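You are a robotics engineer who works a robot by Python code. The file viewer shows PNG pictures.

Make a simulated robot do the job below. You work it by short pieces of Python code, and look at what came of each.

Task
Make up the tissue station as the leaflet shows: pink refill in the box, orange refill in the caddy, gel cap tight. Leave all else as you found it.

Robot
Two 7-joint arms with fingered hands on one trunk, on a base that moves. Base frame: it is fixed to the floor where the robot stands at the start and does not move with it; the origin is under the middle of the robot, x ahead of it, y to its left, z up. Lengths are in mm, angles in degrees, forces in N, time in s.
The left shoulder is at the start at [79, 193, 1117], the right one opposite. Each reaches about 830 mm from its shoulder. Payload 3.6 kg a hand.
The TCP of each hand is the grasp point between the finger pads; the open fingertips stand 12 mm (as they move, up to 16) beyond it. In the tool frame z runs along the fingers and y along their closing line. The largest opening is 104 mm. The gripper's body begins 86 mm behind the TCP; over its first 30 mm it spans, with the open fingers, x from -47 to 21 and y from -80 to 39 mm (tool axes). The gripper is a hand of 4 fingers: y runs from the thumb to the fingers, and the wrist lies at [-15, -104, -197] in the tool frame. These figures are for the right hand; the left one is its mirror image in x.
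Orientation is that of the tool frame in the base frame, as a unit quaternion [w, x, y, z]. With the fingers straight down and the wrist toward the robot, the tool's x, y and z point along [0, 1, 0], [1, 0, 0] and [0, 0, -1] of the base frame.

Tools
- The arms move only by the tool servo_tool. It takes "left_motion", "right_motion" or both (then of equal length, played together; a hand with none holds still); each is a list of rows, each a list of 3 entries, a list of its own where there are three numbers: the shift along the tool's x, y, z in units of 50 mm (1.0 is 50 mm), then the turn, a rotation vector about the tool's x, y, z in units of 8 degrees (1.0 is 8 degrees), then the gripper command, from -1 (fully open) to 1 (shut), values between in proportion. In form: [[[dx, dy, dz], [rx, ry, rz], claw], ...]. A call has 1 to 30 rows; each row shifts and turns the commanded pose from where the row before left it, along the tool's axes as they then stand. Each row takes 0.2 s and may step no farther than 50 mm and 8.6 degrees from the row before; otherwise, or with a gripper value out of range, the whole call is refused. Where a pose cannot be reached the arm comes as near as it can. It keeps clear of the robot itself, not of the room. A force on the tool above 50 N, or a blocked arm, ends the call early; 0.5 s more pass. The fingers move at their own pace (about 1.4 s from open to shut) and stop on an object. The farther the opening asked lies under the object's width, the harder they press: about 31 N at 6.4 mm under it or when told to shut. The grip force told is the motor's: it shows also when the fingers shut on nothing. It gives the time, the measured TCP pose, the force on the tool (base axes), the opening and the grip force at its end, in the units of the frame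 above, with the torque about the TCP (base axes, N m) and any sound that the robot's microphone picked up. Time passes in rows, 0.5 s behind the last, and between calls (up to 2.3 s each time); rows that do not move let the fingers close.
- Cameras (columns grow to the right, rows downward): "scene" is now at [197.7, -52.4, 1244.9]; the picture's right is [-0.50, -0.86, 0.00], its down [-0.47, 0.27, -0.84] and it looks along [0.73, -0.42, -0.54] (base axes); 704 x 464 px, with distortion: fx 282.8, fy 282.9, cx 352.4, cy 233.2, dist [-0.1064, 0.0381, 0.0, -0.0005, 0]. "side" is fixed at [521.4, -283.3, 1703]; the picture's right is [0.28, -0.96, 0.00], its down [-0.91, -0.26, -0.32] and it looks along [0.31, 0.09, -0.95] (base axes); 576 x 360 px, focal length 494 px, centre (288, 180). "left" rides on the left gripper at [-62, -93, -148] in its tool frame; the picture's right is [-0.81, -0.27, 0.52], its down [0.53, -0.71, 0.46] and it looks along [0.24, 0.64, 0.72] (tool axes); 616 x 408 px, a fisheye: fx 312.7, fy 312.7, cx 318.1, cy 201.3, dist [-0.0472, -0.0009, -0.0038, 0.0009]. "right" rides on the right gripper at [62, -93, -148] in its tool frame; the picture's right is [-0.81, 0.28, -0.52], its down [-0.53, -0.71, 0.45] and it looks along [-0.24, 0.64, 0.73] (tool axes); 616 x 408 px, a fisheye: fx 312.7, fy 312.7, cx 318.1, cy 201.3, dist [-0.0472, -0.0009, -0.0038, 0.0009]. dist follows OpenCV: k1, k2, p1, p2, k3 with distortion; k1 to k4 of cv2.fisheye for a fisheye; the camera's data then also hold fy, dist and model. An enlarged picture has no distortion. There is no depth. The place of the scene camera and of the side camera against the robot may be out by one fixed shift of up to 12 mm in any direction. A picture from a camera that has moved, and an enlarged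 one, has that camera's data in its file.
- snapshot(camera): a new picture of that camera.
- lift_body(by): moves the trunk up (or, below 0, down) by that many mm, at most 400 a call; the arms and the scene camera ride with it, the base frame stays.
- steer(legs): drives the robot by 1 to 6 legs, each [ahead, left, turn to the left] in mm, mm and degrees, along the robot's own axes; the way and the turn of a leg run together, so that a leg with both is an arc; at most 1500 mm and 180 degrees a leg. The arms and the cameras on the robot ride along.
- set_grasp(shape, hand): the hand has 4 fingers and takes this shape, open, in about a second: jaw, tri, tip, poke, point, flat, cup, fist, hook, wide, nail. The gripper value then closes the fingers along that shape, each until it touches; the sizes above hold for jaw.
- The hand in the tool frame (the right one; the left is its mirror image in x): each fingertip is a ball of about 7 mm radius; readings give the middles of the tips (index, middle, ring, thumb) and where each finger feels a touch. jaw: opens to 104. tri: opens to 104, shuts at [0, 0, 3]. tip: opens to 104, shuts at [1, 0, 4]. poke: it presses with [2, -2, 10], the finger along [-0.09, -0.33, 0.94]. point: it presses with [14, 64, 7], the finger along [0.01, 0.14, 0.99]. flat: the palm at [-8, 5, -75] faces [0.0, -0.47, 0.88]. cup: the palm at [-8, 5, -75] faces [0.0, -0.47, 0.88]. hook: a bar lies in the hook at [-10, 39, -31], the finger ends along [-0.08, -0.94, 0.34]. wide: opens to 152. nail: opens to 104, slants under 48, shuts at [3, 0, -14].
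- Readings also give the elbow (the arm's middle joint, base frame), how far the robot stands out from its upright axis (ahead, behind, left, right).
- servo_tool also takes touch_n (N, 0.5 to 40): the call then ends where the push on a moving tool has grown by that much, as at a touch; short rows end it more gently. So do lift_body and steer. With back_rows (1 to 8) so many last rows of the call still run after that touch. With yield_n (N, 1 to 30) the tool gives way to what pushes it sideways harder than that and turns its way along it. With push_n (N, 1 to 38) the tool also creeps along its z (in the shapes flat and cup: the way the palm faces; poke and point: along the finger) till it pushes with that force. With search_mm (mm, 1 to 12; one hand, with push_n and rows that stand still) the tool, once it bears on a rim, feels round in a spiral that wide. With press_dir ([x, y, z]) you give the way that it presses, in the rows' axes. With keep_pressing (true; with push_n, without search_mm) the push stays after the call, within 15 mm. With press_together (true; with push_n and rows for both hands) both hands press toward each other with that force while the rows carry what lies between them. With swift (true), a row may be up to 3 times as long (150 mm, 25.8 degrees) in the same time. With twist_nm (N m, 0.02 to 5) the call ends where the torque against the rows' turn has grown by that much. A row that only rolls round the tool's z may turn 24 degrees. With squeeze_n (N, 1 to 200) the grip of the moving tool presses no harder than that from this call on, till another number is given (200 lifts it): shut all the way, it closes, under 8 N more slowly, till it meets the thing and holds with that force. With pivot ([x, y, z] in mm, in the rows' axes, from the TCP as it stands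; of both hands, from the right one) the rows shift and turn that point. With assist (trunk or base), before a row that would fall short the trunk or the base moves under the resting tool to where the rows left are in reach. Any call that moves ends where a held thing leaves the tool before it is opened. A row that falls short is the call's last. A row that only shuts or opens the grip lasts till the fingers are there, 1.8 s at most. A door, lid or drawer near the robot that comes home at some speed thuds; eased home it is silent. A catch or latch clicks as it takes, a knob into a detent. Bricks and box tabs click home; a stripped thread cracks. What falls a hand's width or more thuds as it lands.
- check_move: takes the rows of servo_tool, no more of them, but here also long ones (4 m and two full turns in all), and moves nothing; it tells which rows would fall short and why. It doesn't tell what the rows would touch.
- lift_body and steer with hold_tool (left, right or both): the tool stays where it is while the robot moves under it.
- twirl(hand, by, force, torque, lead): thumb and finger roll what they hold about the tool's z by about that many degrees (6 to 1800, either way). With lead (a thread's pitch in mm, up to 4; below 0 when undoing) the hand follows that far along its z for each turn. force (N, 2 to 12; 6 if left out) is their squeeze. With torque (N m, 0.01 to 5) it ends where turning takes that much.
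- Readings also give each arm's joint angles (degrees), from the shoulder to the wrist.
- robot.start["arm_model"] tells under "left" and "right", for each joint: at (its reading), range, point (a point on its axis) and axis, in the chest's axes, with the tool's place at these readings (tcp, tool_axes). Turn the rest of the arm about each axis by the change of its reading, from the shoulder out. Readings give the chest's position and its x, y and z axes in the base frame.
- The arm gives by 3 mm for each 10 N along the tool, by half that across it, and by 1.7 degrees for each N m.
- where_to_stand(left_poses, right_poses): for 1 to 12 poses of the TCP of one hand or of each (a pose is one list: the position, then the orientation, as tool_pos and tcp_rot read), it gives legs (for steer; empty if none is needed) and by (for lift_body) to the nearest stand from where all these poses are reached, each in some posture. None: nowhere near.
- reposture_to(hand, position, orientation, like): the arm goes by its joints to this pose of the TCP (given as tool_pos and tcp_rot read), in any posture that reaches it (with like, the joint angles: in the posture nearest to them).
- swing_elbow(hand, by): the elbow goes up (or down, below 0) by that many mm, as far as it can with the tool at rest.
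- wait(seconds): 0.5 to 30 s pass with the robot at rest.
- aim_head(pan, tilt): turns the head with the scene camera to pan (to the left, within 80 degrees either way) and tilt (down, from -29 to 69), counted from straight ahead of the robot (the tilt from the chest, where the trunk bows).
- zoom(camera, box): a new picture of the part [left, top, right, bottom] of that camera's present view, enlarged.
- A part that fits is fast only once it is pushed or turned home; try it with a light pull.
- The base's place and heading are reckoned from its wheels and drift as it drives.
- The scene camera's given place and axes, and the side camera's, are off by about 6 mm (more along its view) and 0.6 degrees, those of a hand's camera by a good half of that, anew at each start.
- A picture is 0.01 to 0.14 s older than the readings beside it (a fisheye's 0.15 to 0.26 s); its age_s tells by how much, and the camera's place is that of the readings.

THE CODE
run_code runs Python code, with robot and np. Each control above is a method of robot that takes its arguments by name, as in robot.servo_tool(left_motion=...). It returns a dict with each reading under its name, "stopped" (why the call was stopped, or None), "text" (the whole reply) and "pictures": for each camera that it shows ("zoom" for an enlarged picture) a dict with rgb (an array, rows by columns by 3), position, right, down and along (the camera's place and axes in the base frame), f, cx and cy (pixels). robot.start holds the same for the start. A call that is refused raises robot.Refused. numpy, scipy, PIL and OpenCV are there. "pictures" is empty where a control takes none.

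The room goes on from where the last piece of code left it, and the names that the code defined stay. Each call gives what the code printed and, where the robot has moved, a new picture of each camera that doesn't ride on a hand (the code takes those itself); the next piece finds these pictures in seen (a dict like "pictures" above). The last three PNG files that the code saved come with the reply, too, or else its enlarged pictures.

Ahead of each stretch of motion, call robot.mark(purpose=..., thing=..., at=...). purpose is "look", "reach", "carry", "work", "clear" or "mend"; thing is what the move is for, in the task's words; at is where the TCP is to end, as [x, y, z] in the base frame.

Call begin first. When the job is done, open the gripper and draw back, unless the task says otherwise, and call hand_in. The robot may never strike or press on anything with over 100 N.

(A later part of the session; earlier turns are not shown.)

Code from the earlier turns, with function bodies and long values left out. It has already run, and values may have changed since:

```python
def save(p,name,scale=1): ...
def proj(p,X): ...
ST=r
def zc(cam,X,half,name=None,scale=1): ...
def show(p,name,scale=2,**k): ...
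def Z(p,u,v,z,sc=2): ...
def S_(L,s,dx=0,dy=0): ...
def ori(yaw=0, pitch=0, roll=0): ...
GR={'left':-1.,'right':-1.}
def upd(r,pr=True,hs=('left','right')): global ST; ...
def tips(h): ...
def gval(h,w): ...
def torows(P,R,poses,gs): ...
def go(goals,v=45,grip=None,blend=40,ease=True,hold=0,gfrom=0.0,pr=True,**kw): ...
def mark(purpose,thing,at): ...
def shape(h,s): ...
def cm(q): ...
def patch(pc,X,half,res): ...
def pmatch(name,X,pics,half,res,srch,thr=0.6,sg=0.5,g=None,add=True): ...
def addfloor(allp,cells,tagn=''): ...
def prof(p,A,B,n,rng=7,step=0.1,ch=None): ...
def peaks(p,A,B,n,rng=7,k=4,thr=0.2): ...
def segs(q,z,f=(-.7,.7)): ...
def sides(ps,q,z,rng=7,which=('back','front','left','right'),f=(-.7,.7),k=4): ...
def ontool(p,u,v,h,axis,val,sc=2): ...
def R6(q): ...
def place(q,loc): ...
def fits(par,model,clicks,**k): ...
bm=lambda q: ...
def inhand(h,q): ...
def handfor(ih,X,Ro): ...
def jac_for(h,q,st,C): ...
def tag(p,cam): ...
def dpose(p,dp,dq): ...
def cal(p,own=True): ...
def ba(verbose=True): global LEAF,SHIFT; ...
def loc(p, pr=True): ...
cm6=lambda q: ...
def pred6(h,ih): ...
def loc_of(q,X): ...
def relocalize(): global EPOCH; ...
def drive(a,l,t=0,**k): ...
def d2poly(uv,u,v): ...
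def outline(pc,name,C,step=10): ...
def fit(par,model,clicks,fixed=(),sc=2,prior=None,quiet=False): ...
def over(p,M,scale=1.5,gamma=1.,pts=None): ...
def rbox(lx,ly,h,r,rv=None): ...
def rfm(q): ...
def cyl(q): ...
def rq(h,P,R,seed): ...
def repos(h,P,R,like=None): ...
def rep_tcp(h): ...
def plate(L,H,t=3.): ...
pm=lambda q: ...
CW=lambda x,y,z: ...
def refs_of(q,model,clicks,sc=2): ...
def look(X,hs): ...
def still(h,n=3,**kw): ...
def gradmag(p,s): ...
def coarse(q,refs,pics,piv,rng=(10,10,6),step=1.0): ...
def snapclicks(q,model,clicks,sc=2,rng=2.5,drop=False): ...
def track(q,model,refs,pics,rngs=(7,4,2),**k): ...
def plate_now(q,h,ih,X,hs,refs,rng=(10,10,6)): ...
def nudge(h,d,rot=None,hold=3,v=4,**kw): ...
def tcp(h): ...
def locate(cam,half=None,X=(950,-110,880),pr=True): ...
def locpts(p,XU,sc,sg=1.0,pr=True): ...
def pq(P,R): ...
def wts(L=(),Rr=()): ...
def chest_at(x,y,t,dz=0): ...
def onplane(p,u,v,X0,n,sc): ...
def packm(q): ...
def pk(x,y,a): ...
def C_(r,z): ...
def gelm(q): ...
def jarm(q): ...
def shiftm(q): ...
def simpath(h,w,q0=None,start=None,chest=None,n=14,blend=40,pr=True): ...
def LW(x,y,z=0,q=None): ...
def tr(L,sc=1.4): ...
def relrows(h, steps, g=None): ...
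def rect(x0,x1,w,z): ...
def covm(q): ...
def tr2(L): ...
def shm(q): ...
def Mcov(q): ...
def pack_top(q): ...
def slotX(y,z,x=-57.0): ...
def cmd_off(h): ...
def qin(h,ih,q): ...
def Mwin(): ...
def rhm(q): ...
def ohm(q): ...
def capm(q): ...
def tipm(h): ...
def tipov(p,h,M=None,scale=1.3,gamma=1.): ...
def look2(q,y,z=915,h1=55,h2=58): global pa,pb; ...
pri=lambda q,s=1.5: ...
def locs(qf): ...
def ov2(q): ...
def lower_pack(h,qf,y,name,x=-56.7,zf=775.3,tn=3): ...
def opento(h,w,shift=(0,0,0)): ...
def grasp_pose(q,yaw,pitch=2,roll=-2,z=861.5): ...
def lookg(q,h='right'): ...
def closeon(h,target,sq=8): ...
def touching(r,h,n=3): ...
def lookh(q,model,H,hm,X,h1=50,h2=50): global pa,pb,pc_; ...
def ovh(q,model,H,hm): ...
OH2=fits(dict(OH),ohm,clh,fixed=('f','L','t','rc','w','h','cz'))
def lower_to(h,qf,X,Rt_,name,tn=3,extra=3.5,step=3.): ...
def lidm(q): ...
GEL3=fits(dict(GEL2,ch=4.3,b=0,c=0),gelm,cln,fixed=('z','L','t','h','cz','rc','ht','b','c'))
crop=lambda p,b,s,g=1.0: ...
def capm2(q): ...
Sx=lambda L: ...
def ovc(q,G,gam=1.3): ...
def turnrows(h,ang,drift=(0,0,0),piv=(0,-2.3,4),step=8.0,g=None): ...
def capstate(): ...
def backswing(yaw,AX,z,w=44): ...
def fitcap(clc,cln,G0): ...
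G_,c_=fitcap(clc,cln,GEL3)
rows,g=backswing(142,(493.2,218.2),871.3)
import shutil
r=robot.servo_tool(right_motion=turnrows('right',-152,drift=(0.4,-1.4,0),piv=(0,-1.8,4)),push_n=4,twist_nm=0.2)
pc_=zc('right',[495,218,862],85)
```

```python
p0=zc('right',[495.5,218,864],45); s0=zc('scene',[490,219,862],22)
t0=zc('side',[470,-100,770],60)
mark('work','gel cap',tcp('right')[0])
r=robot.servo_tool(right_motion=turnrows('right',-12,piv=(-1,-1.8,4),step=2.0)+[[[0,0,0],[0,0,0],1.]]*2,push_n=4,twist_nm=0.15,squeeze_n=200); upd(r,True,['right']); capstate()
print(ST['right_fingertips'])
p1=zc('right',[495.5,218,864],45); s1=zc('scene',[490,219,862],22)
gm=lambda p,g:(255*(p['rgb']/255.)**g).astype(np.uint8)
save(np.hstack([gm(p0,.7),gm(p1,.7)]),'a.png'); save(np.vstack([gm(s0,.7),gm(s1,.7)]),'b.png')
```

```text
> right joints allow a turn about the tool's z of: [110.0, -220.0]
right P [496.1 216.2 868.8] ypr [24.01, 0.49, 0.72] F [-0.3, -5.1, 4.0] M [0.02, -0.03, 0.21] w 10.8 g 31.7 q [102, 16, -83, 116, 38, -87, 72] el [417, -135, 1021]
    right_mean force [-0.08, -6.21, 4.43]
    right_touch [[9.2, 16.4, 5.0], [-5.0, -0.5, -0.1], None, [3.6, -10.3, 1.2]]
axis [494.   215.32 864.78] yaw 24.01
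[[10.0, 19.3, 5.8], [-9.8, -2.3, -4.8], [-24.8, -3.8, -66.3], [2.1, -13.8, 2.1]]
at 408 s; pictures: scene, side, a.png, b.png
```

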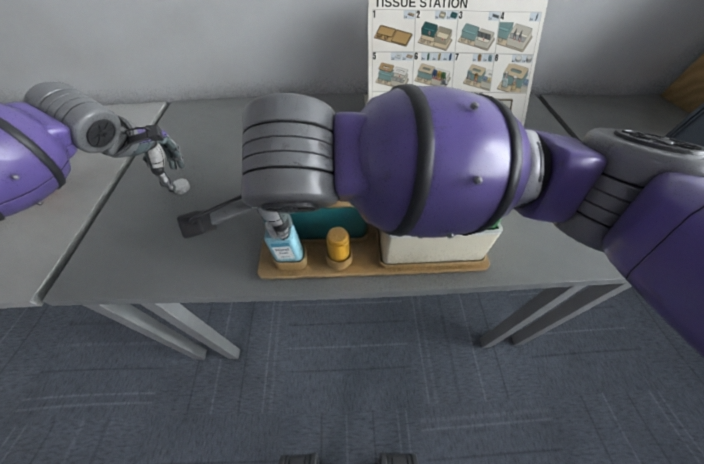

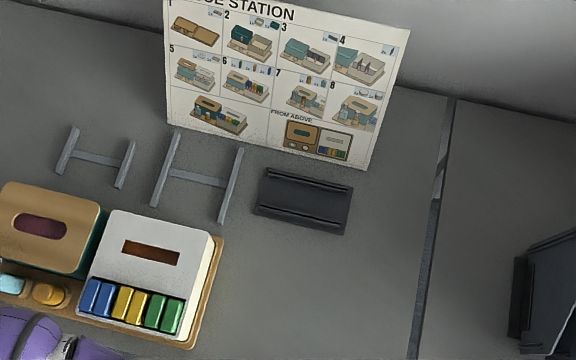

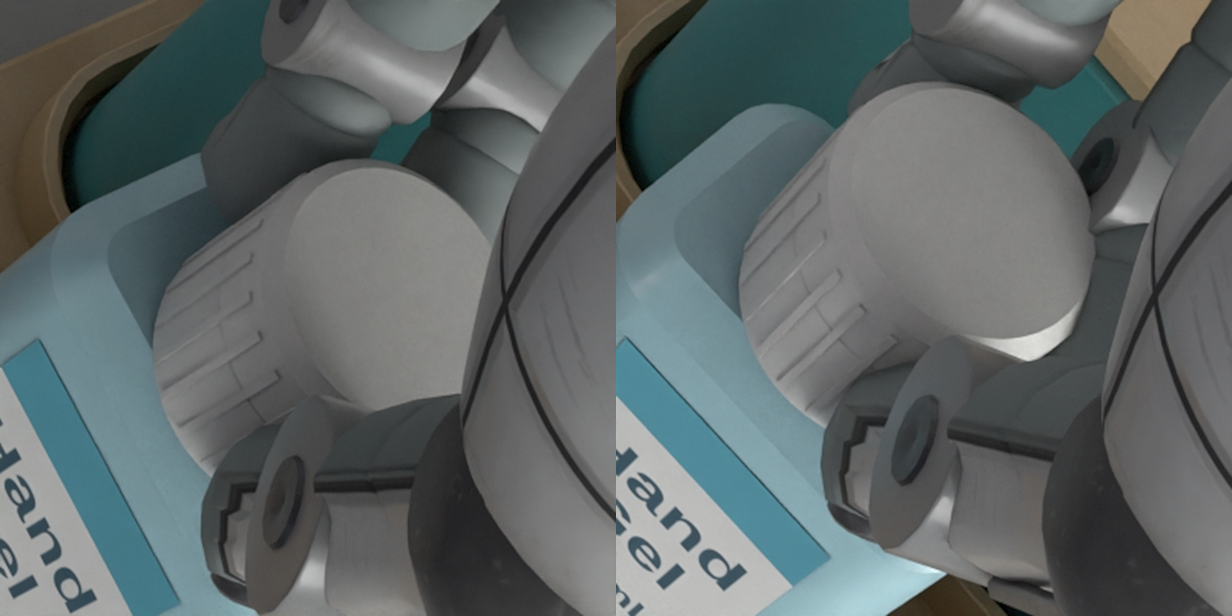

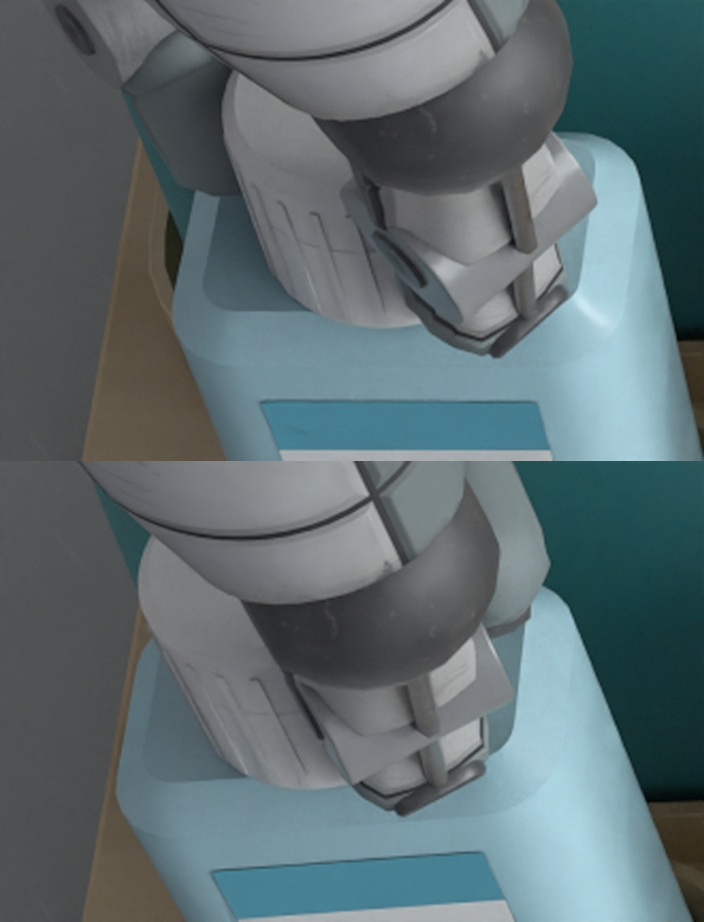

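```python
mark('mend','gel cap',[495,217.5,872])
g=gval('right',50)
r=robot.servo_tool(right_motion=relrows('right',[((0,-3.5,0.5),None),((0,-6.5,1),None),((0,-6.5,1),None),((0,-6.5,1),None)],g)); GR['right']=g; upd(r,True,['right']); print(ST['right_fingertips'])
pa=zc('scene',[497,217,835],50); save(over(pa,dict(gelm(GEL3),**{k+'2':v for k,v in ohm(OH2).items() if k=='out'}),1.6,gamma=0.8),'a.png'); pc_=zc('right',[495,218,862],85); show(pc_,'b.png',1.5,gamma=0.8)
```

```text
> right joints allow a turn about the tool's z of: [110.0, -220.0]
right P [493.69 213.6  868.8 ] ypr [24.01, 0.42, 0.82] F [-3.2, -0.6, 1.2] M [0.01, -0.04, 0.03] w 44.4 g 0.0 q [102, 17, -82, 117, 38, -87, 72] el [415, -137, 1021]
    right_mean force [-0.51, -0.63, 0.68]
    right_touch [None, [-10.9, 40.3, 3.9], None, None]
[[8.0, 33.1, 3.5], [-8.6, 30.4, 3.0], [-25.3, -7.1, -57.4], [-0.4, -31.8, 3.1]]
at 409 s; pictures: scene, side, a.png, b.png
```

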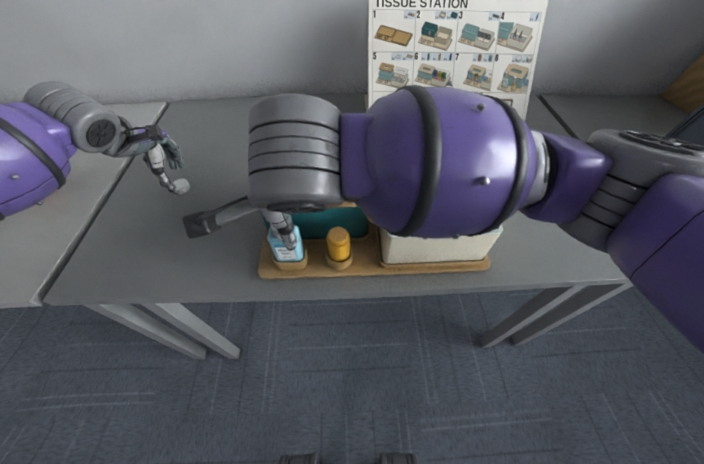

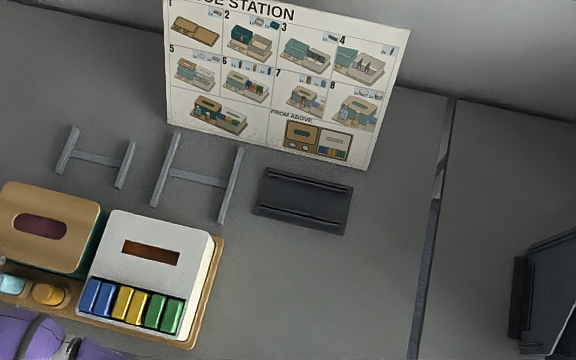

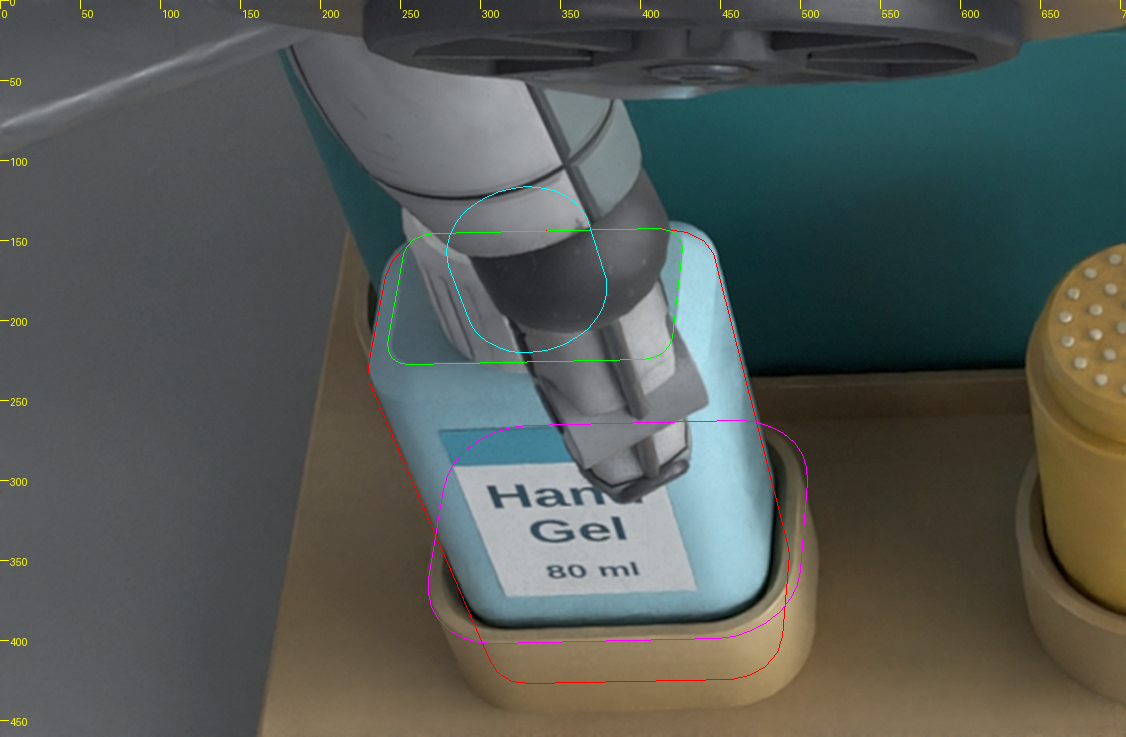

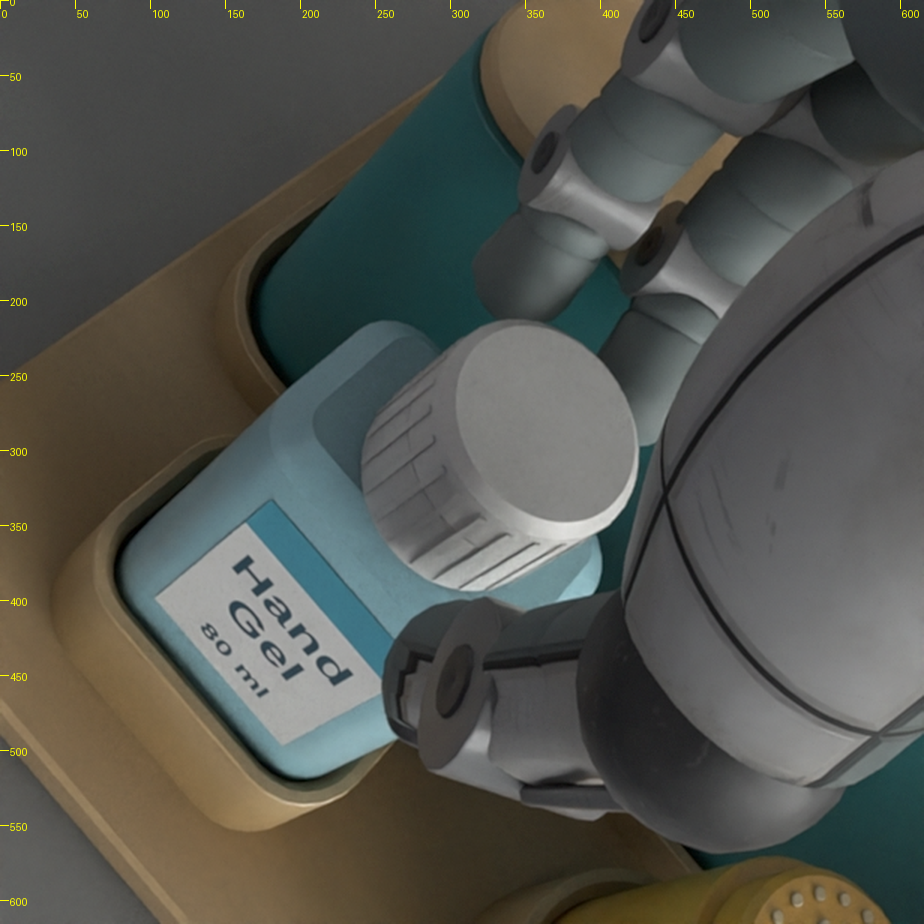

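```python
off=cmd_off('right'); P,R=tcp('right'); print(off); g=GR['right']
P1=np.array([492.5,217.5,880.]); P2=np.array([494.3,218.3,874.])
ps_=[(P1,ori(28,0,0)),(P1,ori(36,0,0))]
rows=torows(P+off,R,ps_,[g]*2)+[[[0,0,0],[0,0,-22/8],g]]*3
rows+=torows(P1,ori(102,0,0),[(P2,ori(106,0,0))],[g])
mark('mend','gel cap',P2)
r=robot.servo_tool(right_motion=rows); upd(r,True,['right'])
pa=zc('scene',[497,217,862],36); ovc(dict(c_,z=855),G_,1.0); pc_=zc('right',[495,218,862],60); show(pc_,'b.png',1.5,gamma=0.8)
t1=zc('side',[470,-100,770],60); save(np.vstack([t0['rgb'],t1['rgb']]),'c.png')
```

```text
[ 1.46 -1.71  0.  ]
  > right joints allow a turn about the tool's z of: [190.0, -140.0]
right P [493.5 218.8 874.6] ypr [106.03, 0.23, -0.03] F [0.1, -0.1, -0.4] M [0.0, 0.0, 0.02] w 50.2 g 0.0 q [105, 18, -78, 92, 96, -67, -38] el [418, -146, 1039]
at 411 s; pictures: scene, side, a.png, b.png, c.png
```

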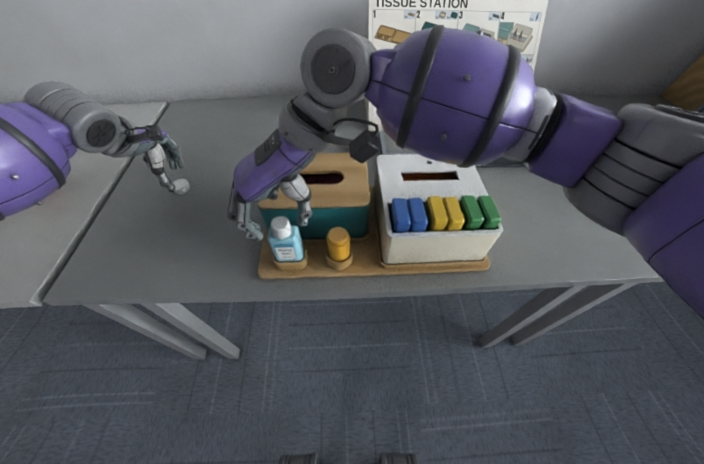

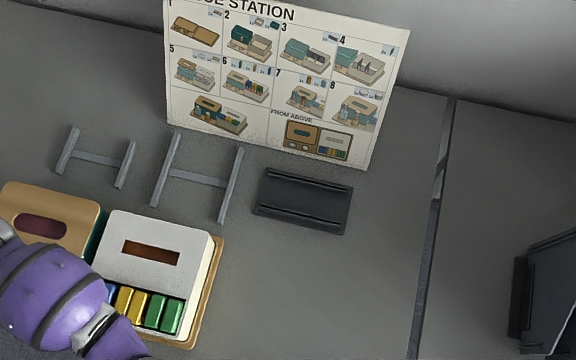

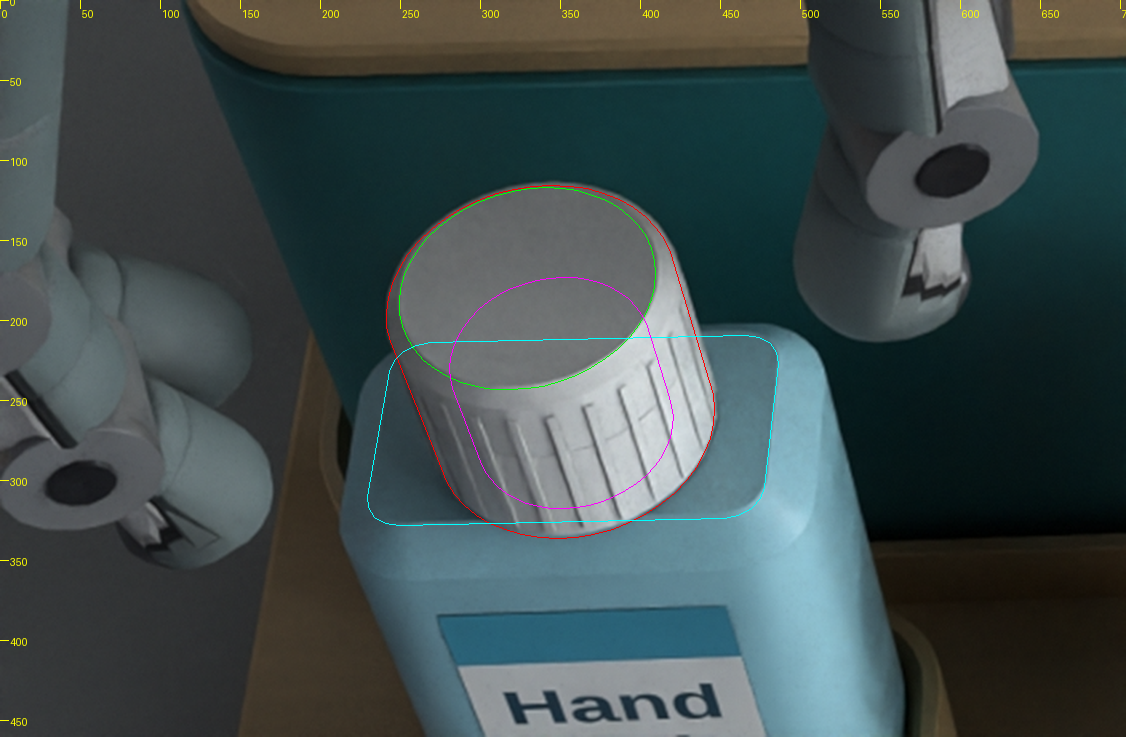

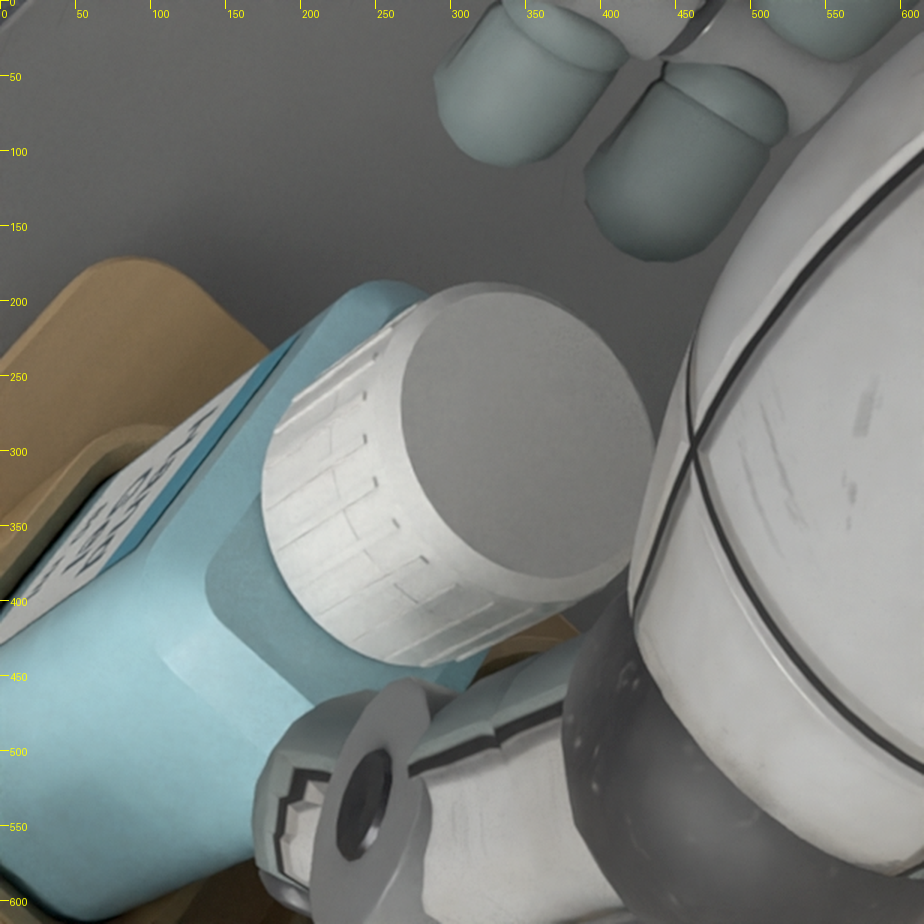

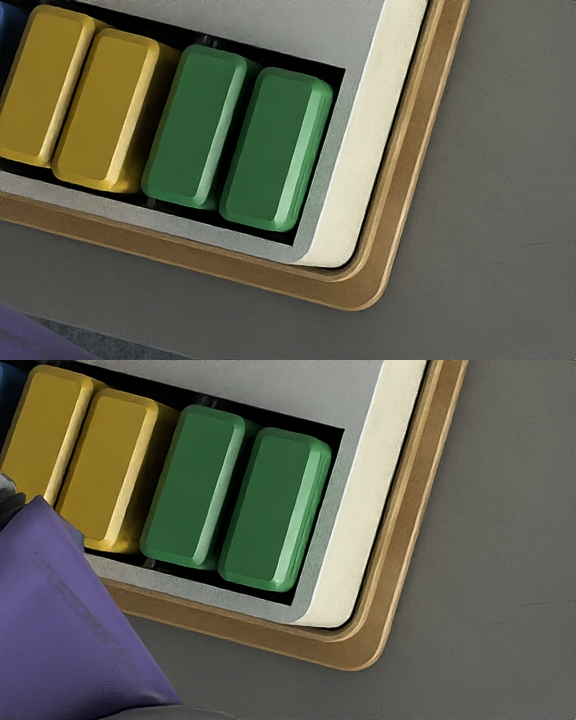

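```python
from scipy.ndimage import map_coordinates, gaussian_filter1d
clc=[(pa,'top',S_([(400,300),(425,240),(480,199),(550,185),(620,205),(657,265),(635,325),(575,372),(500,387),(430,365)],1.6)),
     (pa,'H',S_([(455,497),(500,527),(560,537),(630,520),(690,470),(716,405),(388,320)],1.6))]
cln=[(pa,'top',S_([(440,525),(700,517),(764,460),(770,390),(735,330),(372,470)],1.6))]
def capang(pa,clc,cln,G0,c0):
    G=fits(dict(G0),gelm,cln,fixed=('z','L','t','h','cz','rc','ht','b','c','ch','rn'))
    c=fits(dict(c0,x=G['x'],y=G['y'],a=0,b=0,c=0),capm2,clc,fixed=('a','r','h','ch','cz','x','b','c'))
    pc=cal(pa); g=pa['rgb'].mean(2); th=np.arange(170,256,0.25); rows=[]
    for z in np.arange(3,18,0.25):
        X=np.c_[c['x']+13.5*np.cos(np.radians(th)),c['y']+13.5*np.sin(np.radians(th)),np.full(len(th),c['z']+z)]; uv=proj(pc,X); rows.append(map_coordinates(g,[uv[:,1],uv[:,0]],order=1))
    I=np.array(rows); s=I.mean(0); s=s-gaussian_filter1d(s,12)
    mins=[th[i] for i in range(8,len(th)-8) if s[i]==s[i-8:i+9].min() and s[i]<-4]
    print('bottle a %.1f'%G['a'],'cap gap %.2f'%(c['z']-G['z']-G['h']),'ribs',np.round(np.array(mins)-G['a'],1)); return G,c,I
G5,c5,I5=capang(pa,clc,cln,G_,dict(c_,z=855)); paA=pa
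save(np.clip((I5[::-1]-60)*1.6,0,255).astype(np.uint8),'a.png',3)
```

```text
x=495.82(0.1) y=218.04(0.1) a=92.15(0.4) | res rms 1.52 max 3.5
y=217.58(0.1) z=854.60(0.1) | res rms 1.22 max 2.5
bottle a 92.1 cap gap 0.35 ribs [ 83.4  99.1 114.4 129.9 145.1 160.9]
at 411 s; pictures: a.png
```

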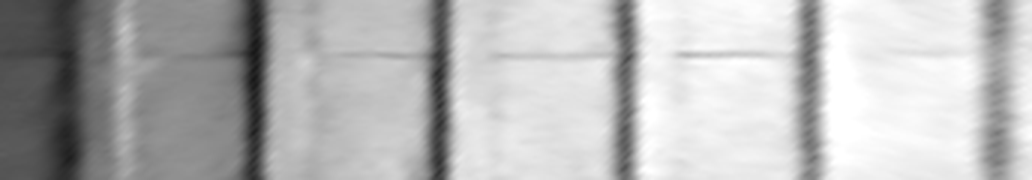

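```python
mark('work','gel cap',[494.5,218,870.5])
shape('right','tip'); upd(ST,True,['right'])
P,R=tcp('right'); tgt=np.array([494.9,217.2,870.5])-R@[-0.3,-1.0,0]*[1,1,0]
g=gval('right',42)
r=robot.servo_tool(right_motion=relrows('right',[((tgt-P)*0.5,None),(tgt-P,None)],g)+[[[0,0,0],[0,0,0],g]]*2); GR['right']=g; upd(r,True,['right']); print(ST['right_fingertips'])
pa=zc('scene',[497,217,862],36); save(tipov(pa,'right',{k:v for k,v in capm2(c5).items() if k!='mid'},1.6),'a.png'); pc_=zc('right',[495,218,866],70); show(pc_,'b.png',1.5,gamma=0.8)
```

```text
tip 96.5 [[0.3, 57.5, 1.8], [-8.4, -3.8, -41.5], [-25.1, -7.3, -55.7], [0.0, -58.7, 2.2]] None
right P [493.4 218.9 874.5] ypr [105.67, 0.11, -0.02] F [1.1, 0.3, -0.1] M [0.0, 0.02, -0.02] w 96.5 g 0.0 q [105, 18, -78, 92, 96, -67, -38] el [418, -146, 1039]
  > right joints allow a turn about the tool's z of: [190.0, -140.0]
right P [494.5 217.  869.1] ypr [105.91, 0.1, -0.13] F [0.5, -0.2, 0.6] M [0.04, -0.01, -0.01] w 42.8 g 0.0 q [106, 19, -79, 92, 97, -66, -38] el [422, -146, 1045]
    right_mean force [-0.06, -0.32, 0.11]
[[0.8, 24.7, 3.6], [-8.4, -4.4, -47.7], [-25.1, -7.3, -55.7], [0.9, -30.2, 3.6]]
at 413 s; pictures: scene, side, a.png, b.png
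```

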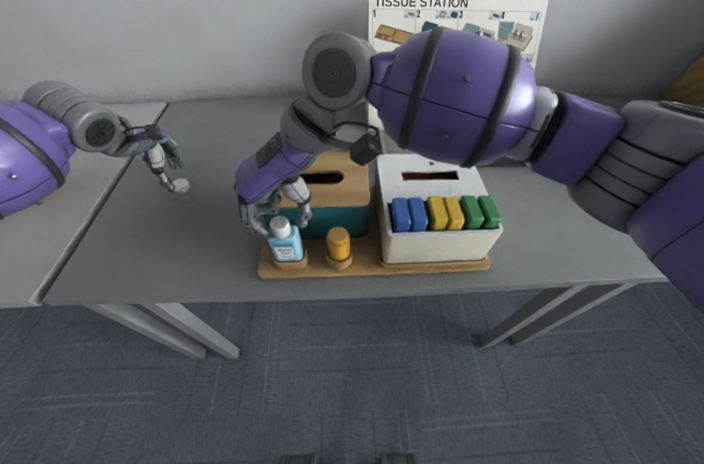

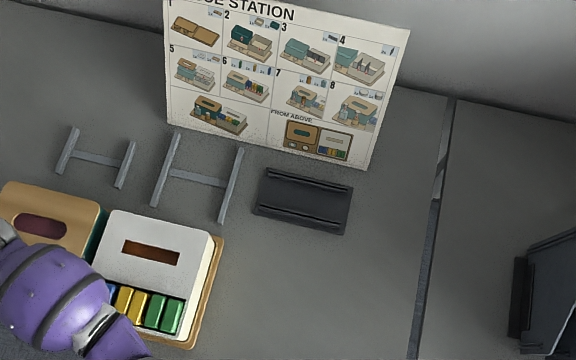

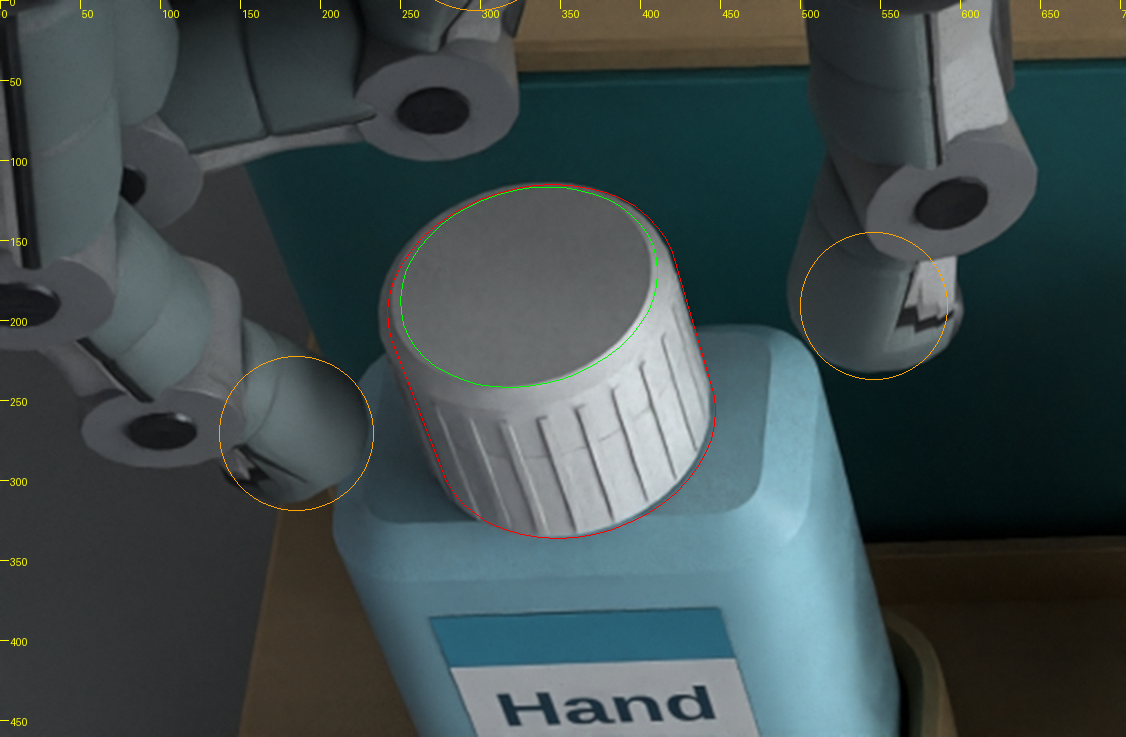

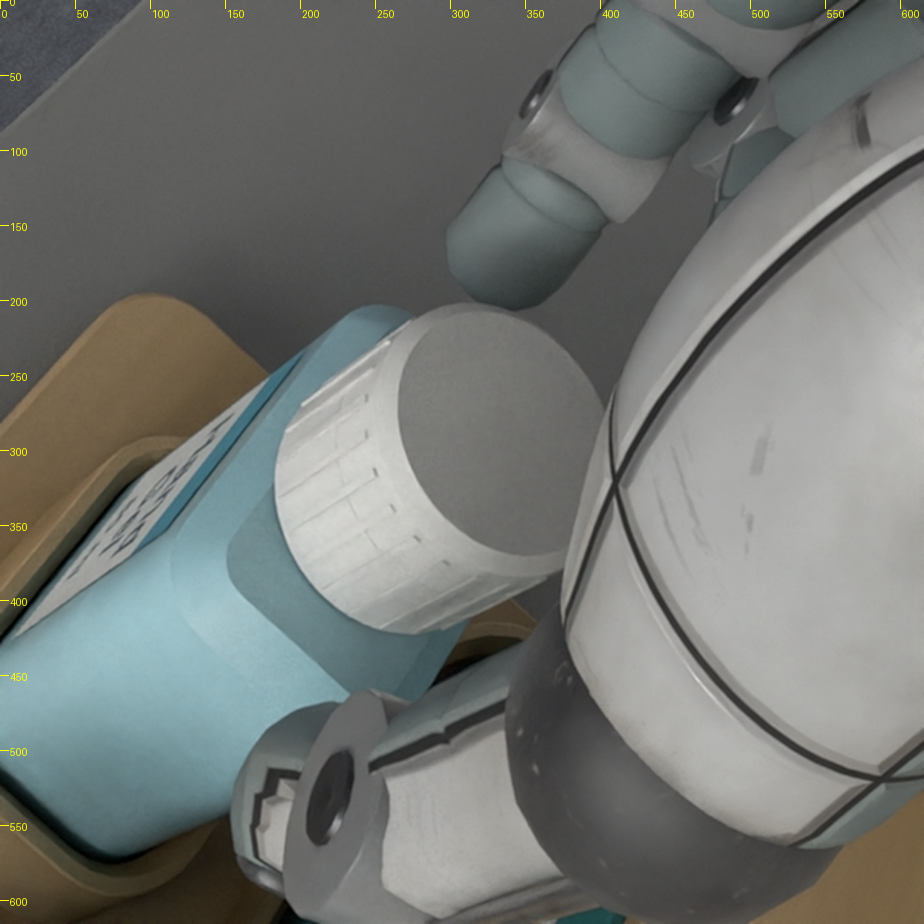

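```python
r=robot.servo_tool(right_motion=relrows('right',[((0.3,2.0,0.8),None)])+[[[0,0,0],[0,0,0],1.]],squeeze_n=200); GR['right']=1.; upd(r,True,['right']); print(ST['right_fingertips'])
r=robot.servo_tool(right_motion=turnrows('right',-30,piv=(-0.8,-1.8,4),step=3.0),push_n=4,twist_nm=0.3); upd(r,True,['right']); print(ST['right_fingertips'])
pa=zc('scene',[497,217,862],36); save(tipov(pa,'right',dict({k:v for k,v in capm2(c5).items() if k!='mid'},t2=gelm(G5)['top']),1.6),'a.png'); pc_=zc('right',[495,218,866],70); show(pc_,'b.png',1.5,gamma=0.8)
```

```text
> right joints allow a turn about the tool's z of: [190.0, -130.0]
right P [495.1 219.3 871.1] ypr [105.67, 0.11, -0.02] F [0.3, 0.0, 0.0] M [-0.01, 0.01, 0.02] w 18.2 g 31.1 q [106, 18, -79, 92, 97, -66, -38] el [420, -146, 1042]
    right_touch [[1.1, 14.3, 3.8], None, None, [-0.8, -12.3, 1.8]]
[[1.7, 16.6, 5.6], [-9.6, -4.2, -53.1], [-25.6, -6.6, -61.9], [0.4, -17.0, 3.1]]
STOPPED: stopped in row 10 (right hand): the torque grew by the amount asked; the commanded pose is now the measured one
  > right joints allow a turn about the tool's z of: [170.0, -160.0]
  > stopped in row 10 (right hand): the torque grew by the amount asked; the commanded pose is now the measured one
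right P [493.2 221.6 869. ] ypr [80.98, 0.22, 0.13] F [-2.0, -0.1, 0.9] M [0.01, 0.03, 0.34] w 17.5 g 31.7 q [106, 23, -82, 104, 77, -58, -2] el [416, -168, 1043]
    right_touch [[1.4, 12.8, 3.1], None, None, [-4.7, -12.9, 1.3]]
[[1.7, 15.7, 3.3], [-8.5, -3.0, -59.1], [-25.9, -3.6, -65.9], [-6.5, -17.6, 2.4]]
at 418 s; pictures: scene, side, a.png, b.png
```

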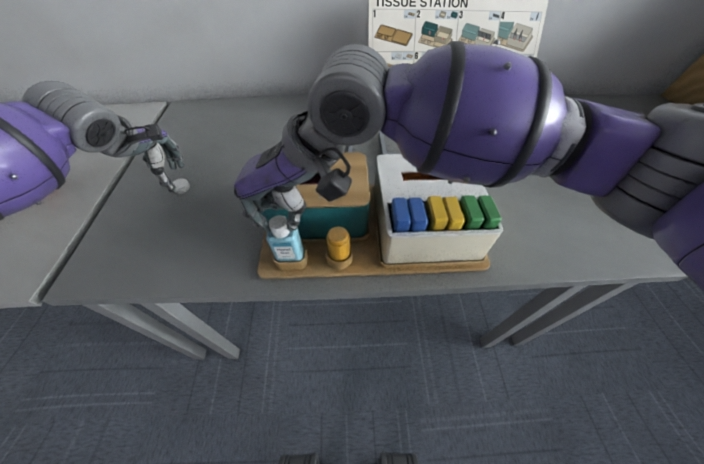

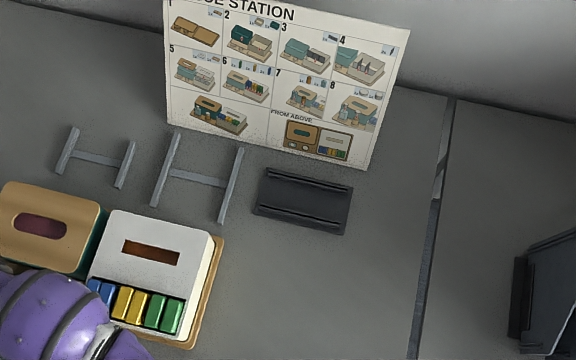

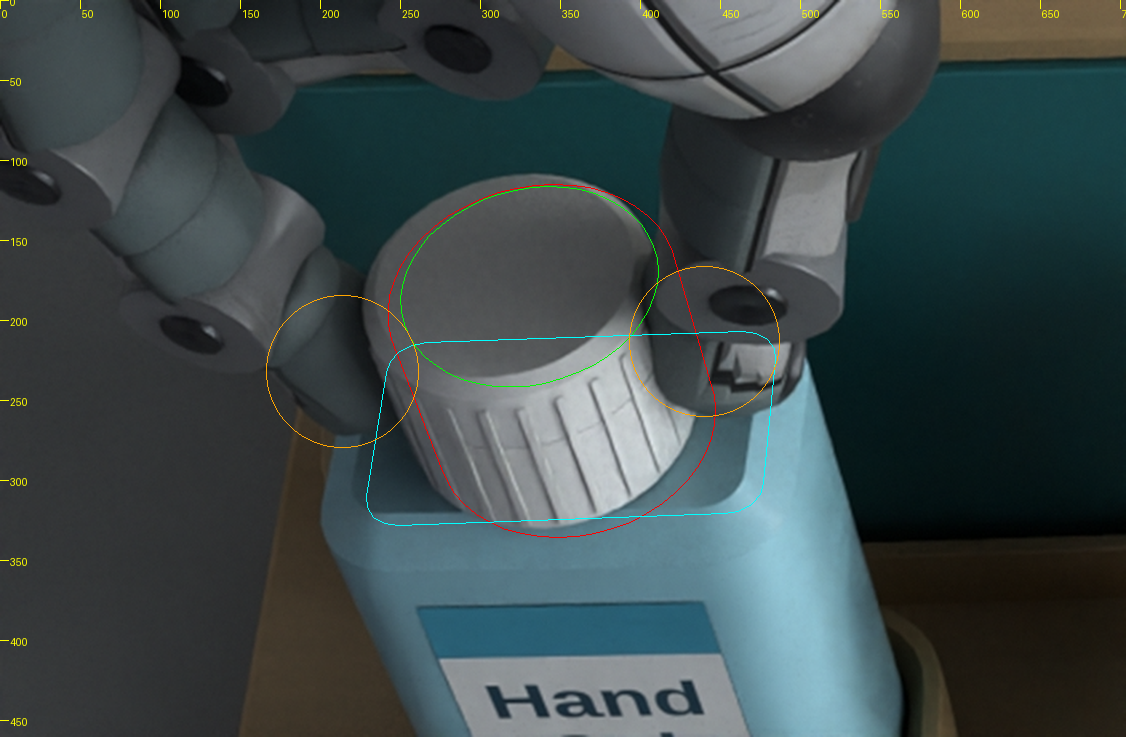

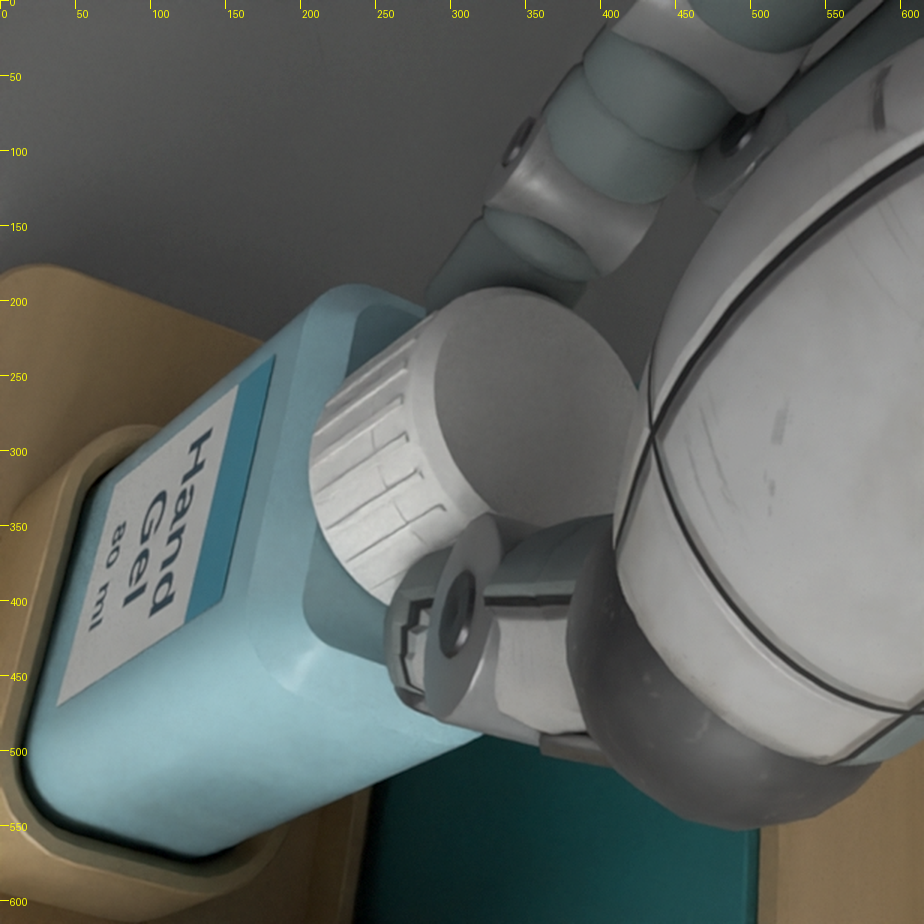

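```python
clc2=[(pa,'top',S_([(383,290),(408,228),(465,186),(535,175),(600,193),(615,318),(555,362),(480,376),(412,353)],1.6)),
     (pa,'H',S_([(440,490),(480,517),(540,527),(610,510),(670,462),(364,310)],1.6))]
cln2=[(pa,'top',S_([(400,513),(450,513),(690,509),(745,460),(750,425),(362,465)],1.6))]
G6,c6,I6=capang(pa,clc2,cln2,dict(G5,y=219.7,x=496),dict(c5))
def labang(p,L):
    X=np.array([Z(p,u,v,838,1.6) for u,v in L]); d=X[0]-X[-1]; return np.degrees(np.arctan2(d[1],d[0]))
def edgefit(p,A,B,sc=1.6):
    g=p['rgb'].astype(float).mean(2); A=np.array(A)/sc; B=np.array(B)/sc; pts=[]
    for t in np.linspace(0.05,0.95,40):
        c=A+(B-A)*t; vs=np.arange(-6,6.01,.1); s=map_coordinates(g,[c[1]+vs,np.full(len(vs),c[0])],order=3); d=np.abs(gaussian_filter1d(s,8,order=1)); pts.append((c[0],c[1]+vs[d[10:-10].argmax()+10]))
    pts=np.array(pts); k=np.polyfit(pts[:,0],pts[:,1],1); return [(u*sc,np.polyval(k,u)*sc) for u in (pts[0,0],pts[-1,0])]
print('label angle before',labang(paA,edgefit(paA,(460,666),(738,656))),'now',labang(pa,edgefit(pa,(440,659),(720,654))))
print(G5['a'],G6['a'])
save(np.clip((np.vstack([I5[::-1],I6[::-1]])-40)*1.4,0,255).astype(np.uint8),'a.png',3)
```

```text
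x=496.81(0.1) y=219.68(0.1) a=91.04(0.4) | res rms 2.17 max 5.2
y=219.72(0.1) z=854.92(0.1) | res rms 1.73 max 4.4
bottle a 91.0 cap gap 0.67 ribs [ 82.   97.5 113.  128.2 143.7 160. ]
label angle before 92.11356947726743 now 91.00923624701723
92.14695560806665 91.04059028281705
at 418 s; pictures: a.png
```

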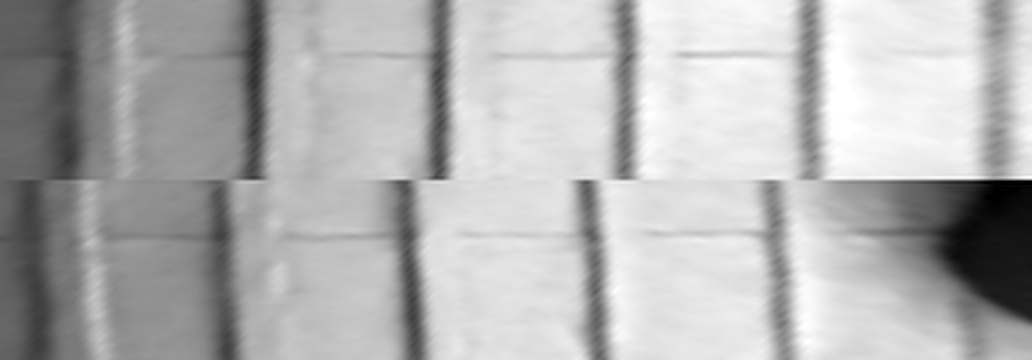

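```python
paB=pa
r=robot.servo_tool(right_motion=turnrows('right',-6,drift=(-0.8,-0.8,0),piv=(-2.4,-1,4),step=1.5),push_n=4,twist_nm=0.1); upd(r,True,['right']); print(ST['right_fingertips'])
pa=zc('scene',[497,217,862],36); save(over(pa,dict({k:v for k,v in capm2(c6).items() if k!='mid'},t2=gelm(G6)['top']),1.6),'a.png')
```

```text
STOPPED: stopped in row 2 (right hand): the torque grew by the amount asked; the commanded pose is now the measured one
  > right joints allow a turn about the tool's z of: [170.0, -160.0]
  > stopped in row 2 (right hand): the torque grew by the amount asked; the commanded pose is now the measured one
right P [492.9 221.7 869. ] ypr [80.41, 0.33, 0.14] F [-1.0, -0.8, -0.2] M [0.0, 0.0, 0.39] w 17.5 g 31.5 q [106, 23, -82, 104, 77, -58, 0] el [416, -168, 1043]
    right_touch [[0.0, 13.4, 2.5], None, None, [-3.5, -12.6, 2.0]]
[[1.7, 15.7, 3.3], [-8.5, -3.0, -59.1], [-25.9, -3.6, -65.9], [-5.1, -17.1, 2.4]]
at 419 s; pictures: scene, side, a.png
```

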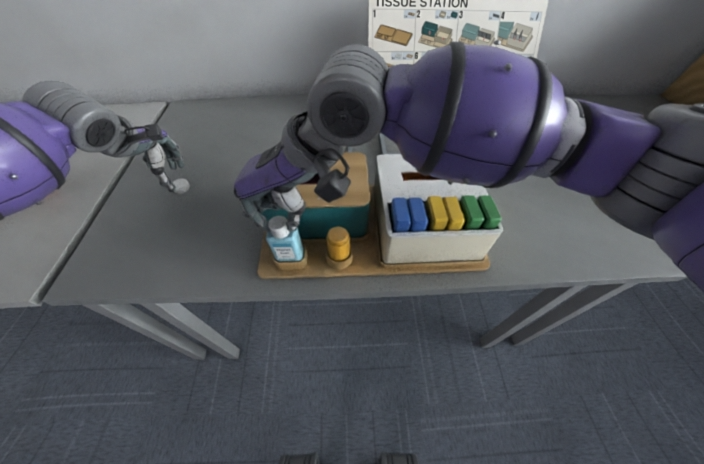

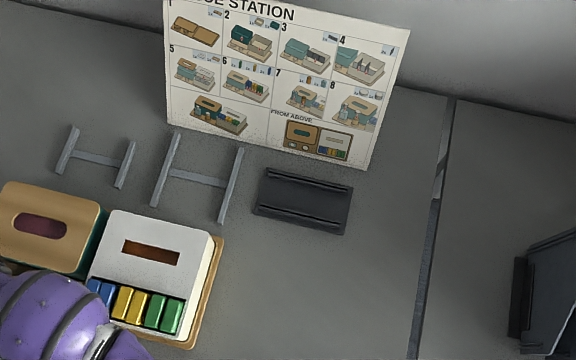

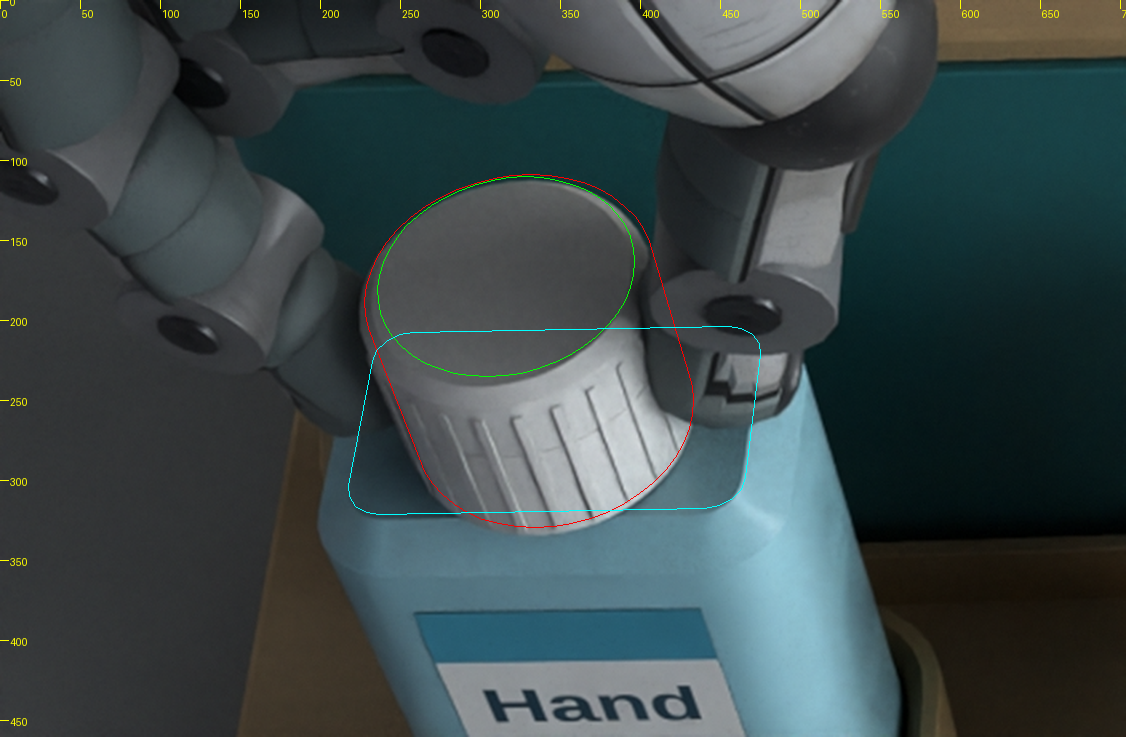

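```python
sh=lambda L,dx,dy:[(u+dx*2/1.6,v+dy*2/1.6) for u,v in L]
clc3=[(pa,k,sh(L,-3,7)) for _,k,L in clc2]; cln3=[(pa,k,sh(L,-3,5)) for _,k,L in cln2]
G7,c7,I7=capang(pa,clc3,cln3,dict(G6),dict(c6))
print('label angle',labang(pa,edgefit(pa,(437,664),(717,659))))
save(np.clip((np.vstack([I5[::-1],I6[::-1],I7[::-1]])-40)*1.4,0,255).astype(np.uint8),'a.png',3)
```

```text
x=496.09(0.1) y=219.73(0.1) a=90.62(0.4) | res rms 2.16 max 5.1
y=219.76(0.1) z=854.82(0.1) | res rms 1.78 max 4.3
bottle a 90.6 cap gap 0.56 ribs [ 81.9  97.4 112.9 128.4 143.6 159.6]
label angle 90.6900590728413
at 419 s; pictures: a.png
```

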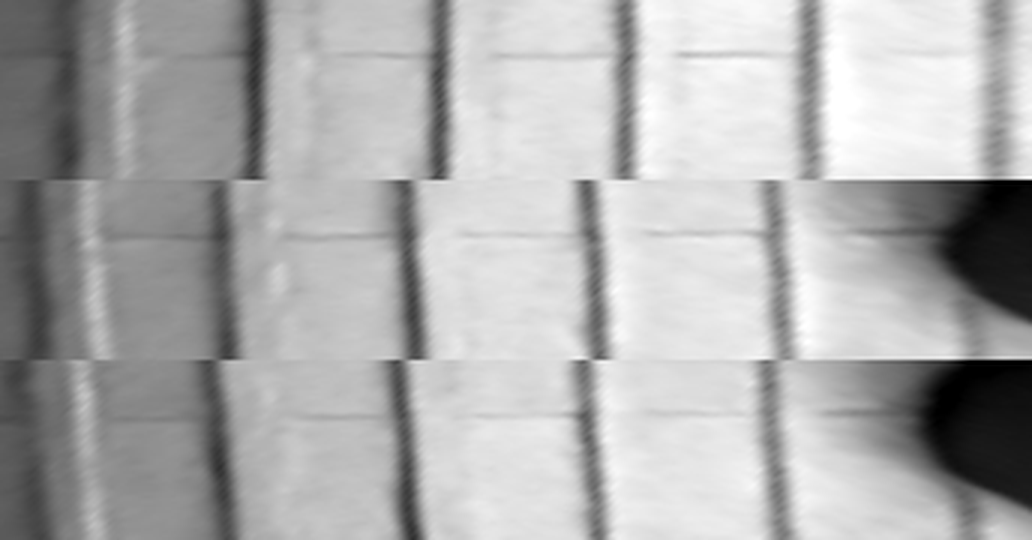

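```python
r=robot.servo_tool(right_motion=turnrows('right',-7.5,drift=(-0.5,-1.0,0),piv=(-2.0,-1,4),step=1.5),push_n=4,twist_nm=0.16); upd(r,True,['right']); print(ST['right_fingertips'])
pa=zc('scene',[497,217,862],36); save(over(pa,dict({k:v for k,v in capm2(c7).items() if k!='mid'},t2=gelm(G7)['top']),1.6),'a.png')
t1=zc('side',[470,-100,770],60); save(np.vstack([t0['rgb'],t1['rgb']]),'c.png')
```

```text
STOPPED: stopped in row 5 (right hand): the held thing left the tool; the commanded pose is now the measured one
  > right joints allow a turn about the tool's z of: [160.0, -170.0]
  > stopped in row 5 (right hand): the held thing left the tool; the commanded pose is now the measured one
right P [495.9 217.3 865. ] ypr [74.19, -0.13, 0.1] F [0.5, 0.1, -0.3] M [0.01, -0.01, -0.01] w 7.0 g 11.2 q [105, 23, -82, 106, 71, -59, 8] el [411, -172, 1036]
[[0.3, 7.4, 3.9], [-8.9, -3.9, -46.8], [-24.5, -7.0, -55.1], [0.3, -14.9, 2.7]]
at 421 s; pictures: scene, side, a.png, c.png
```

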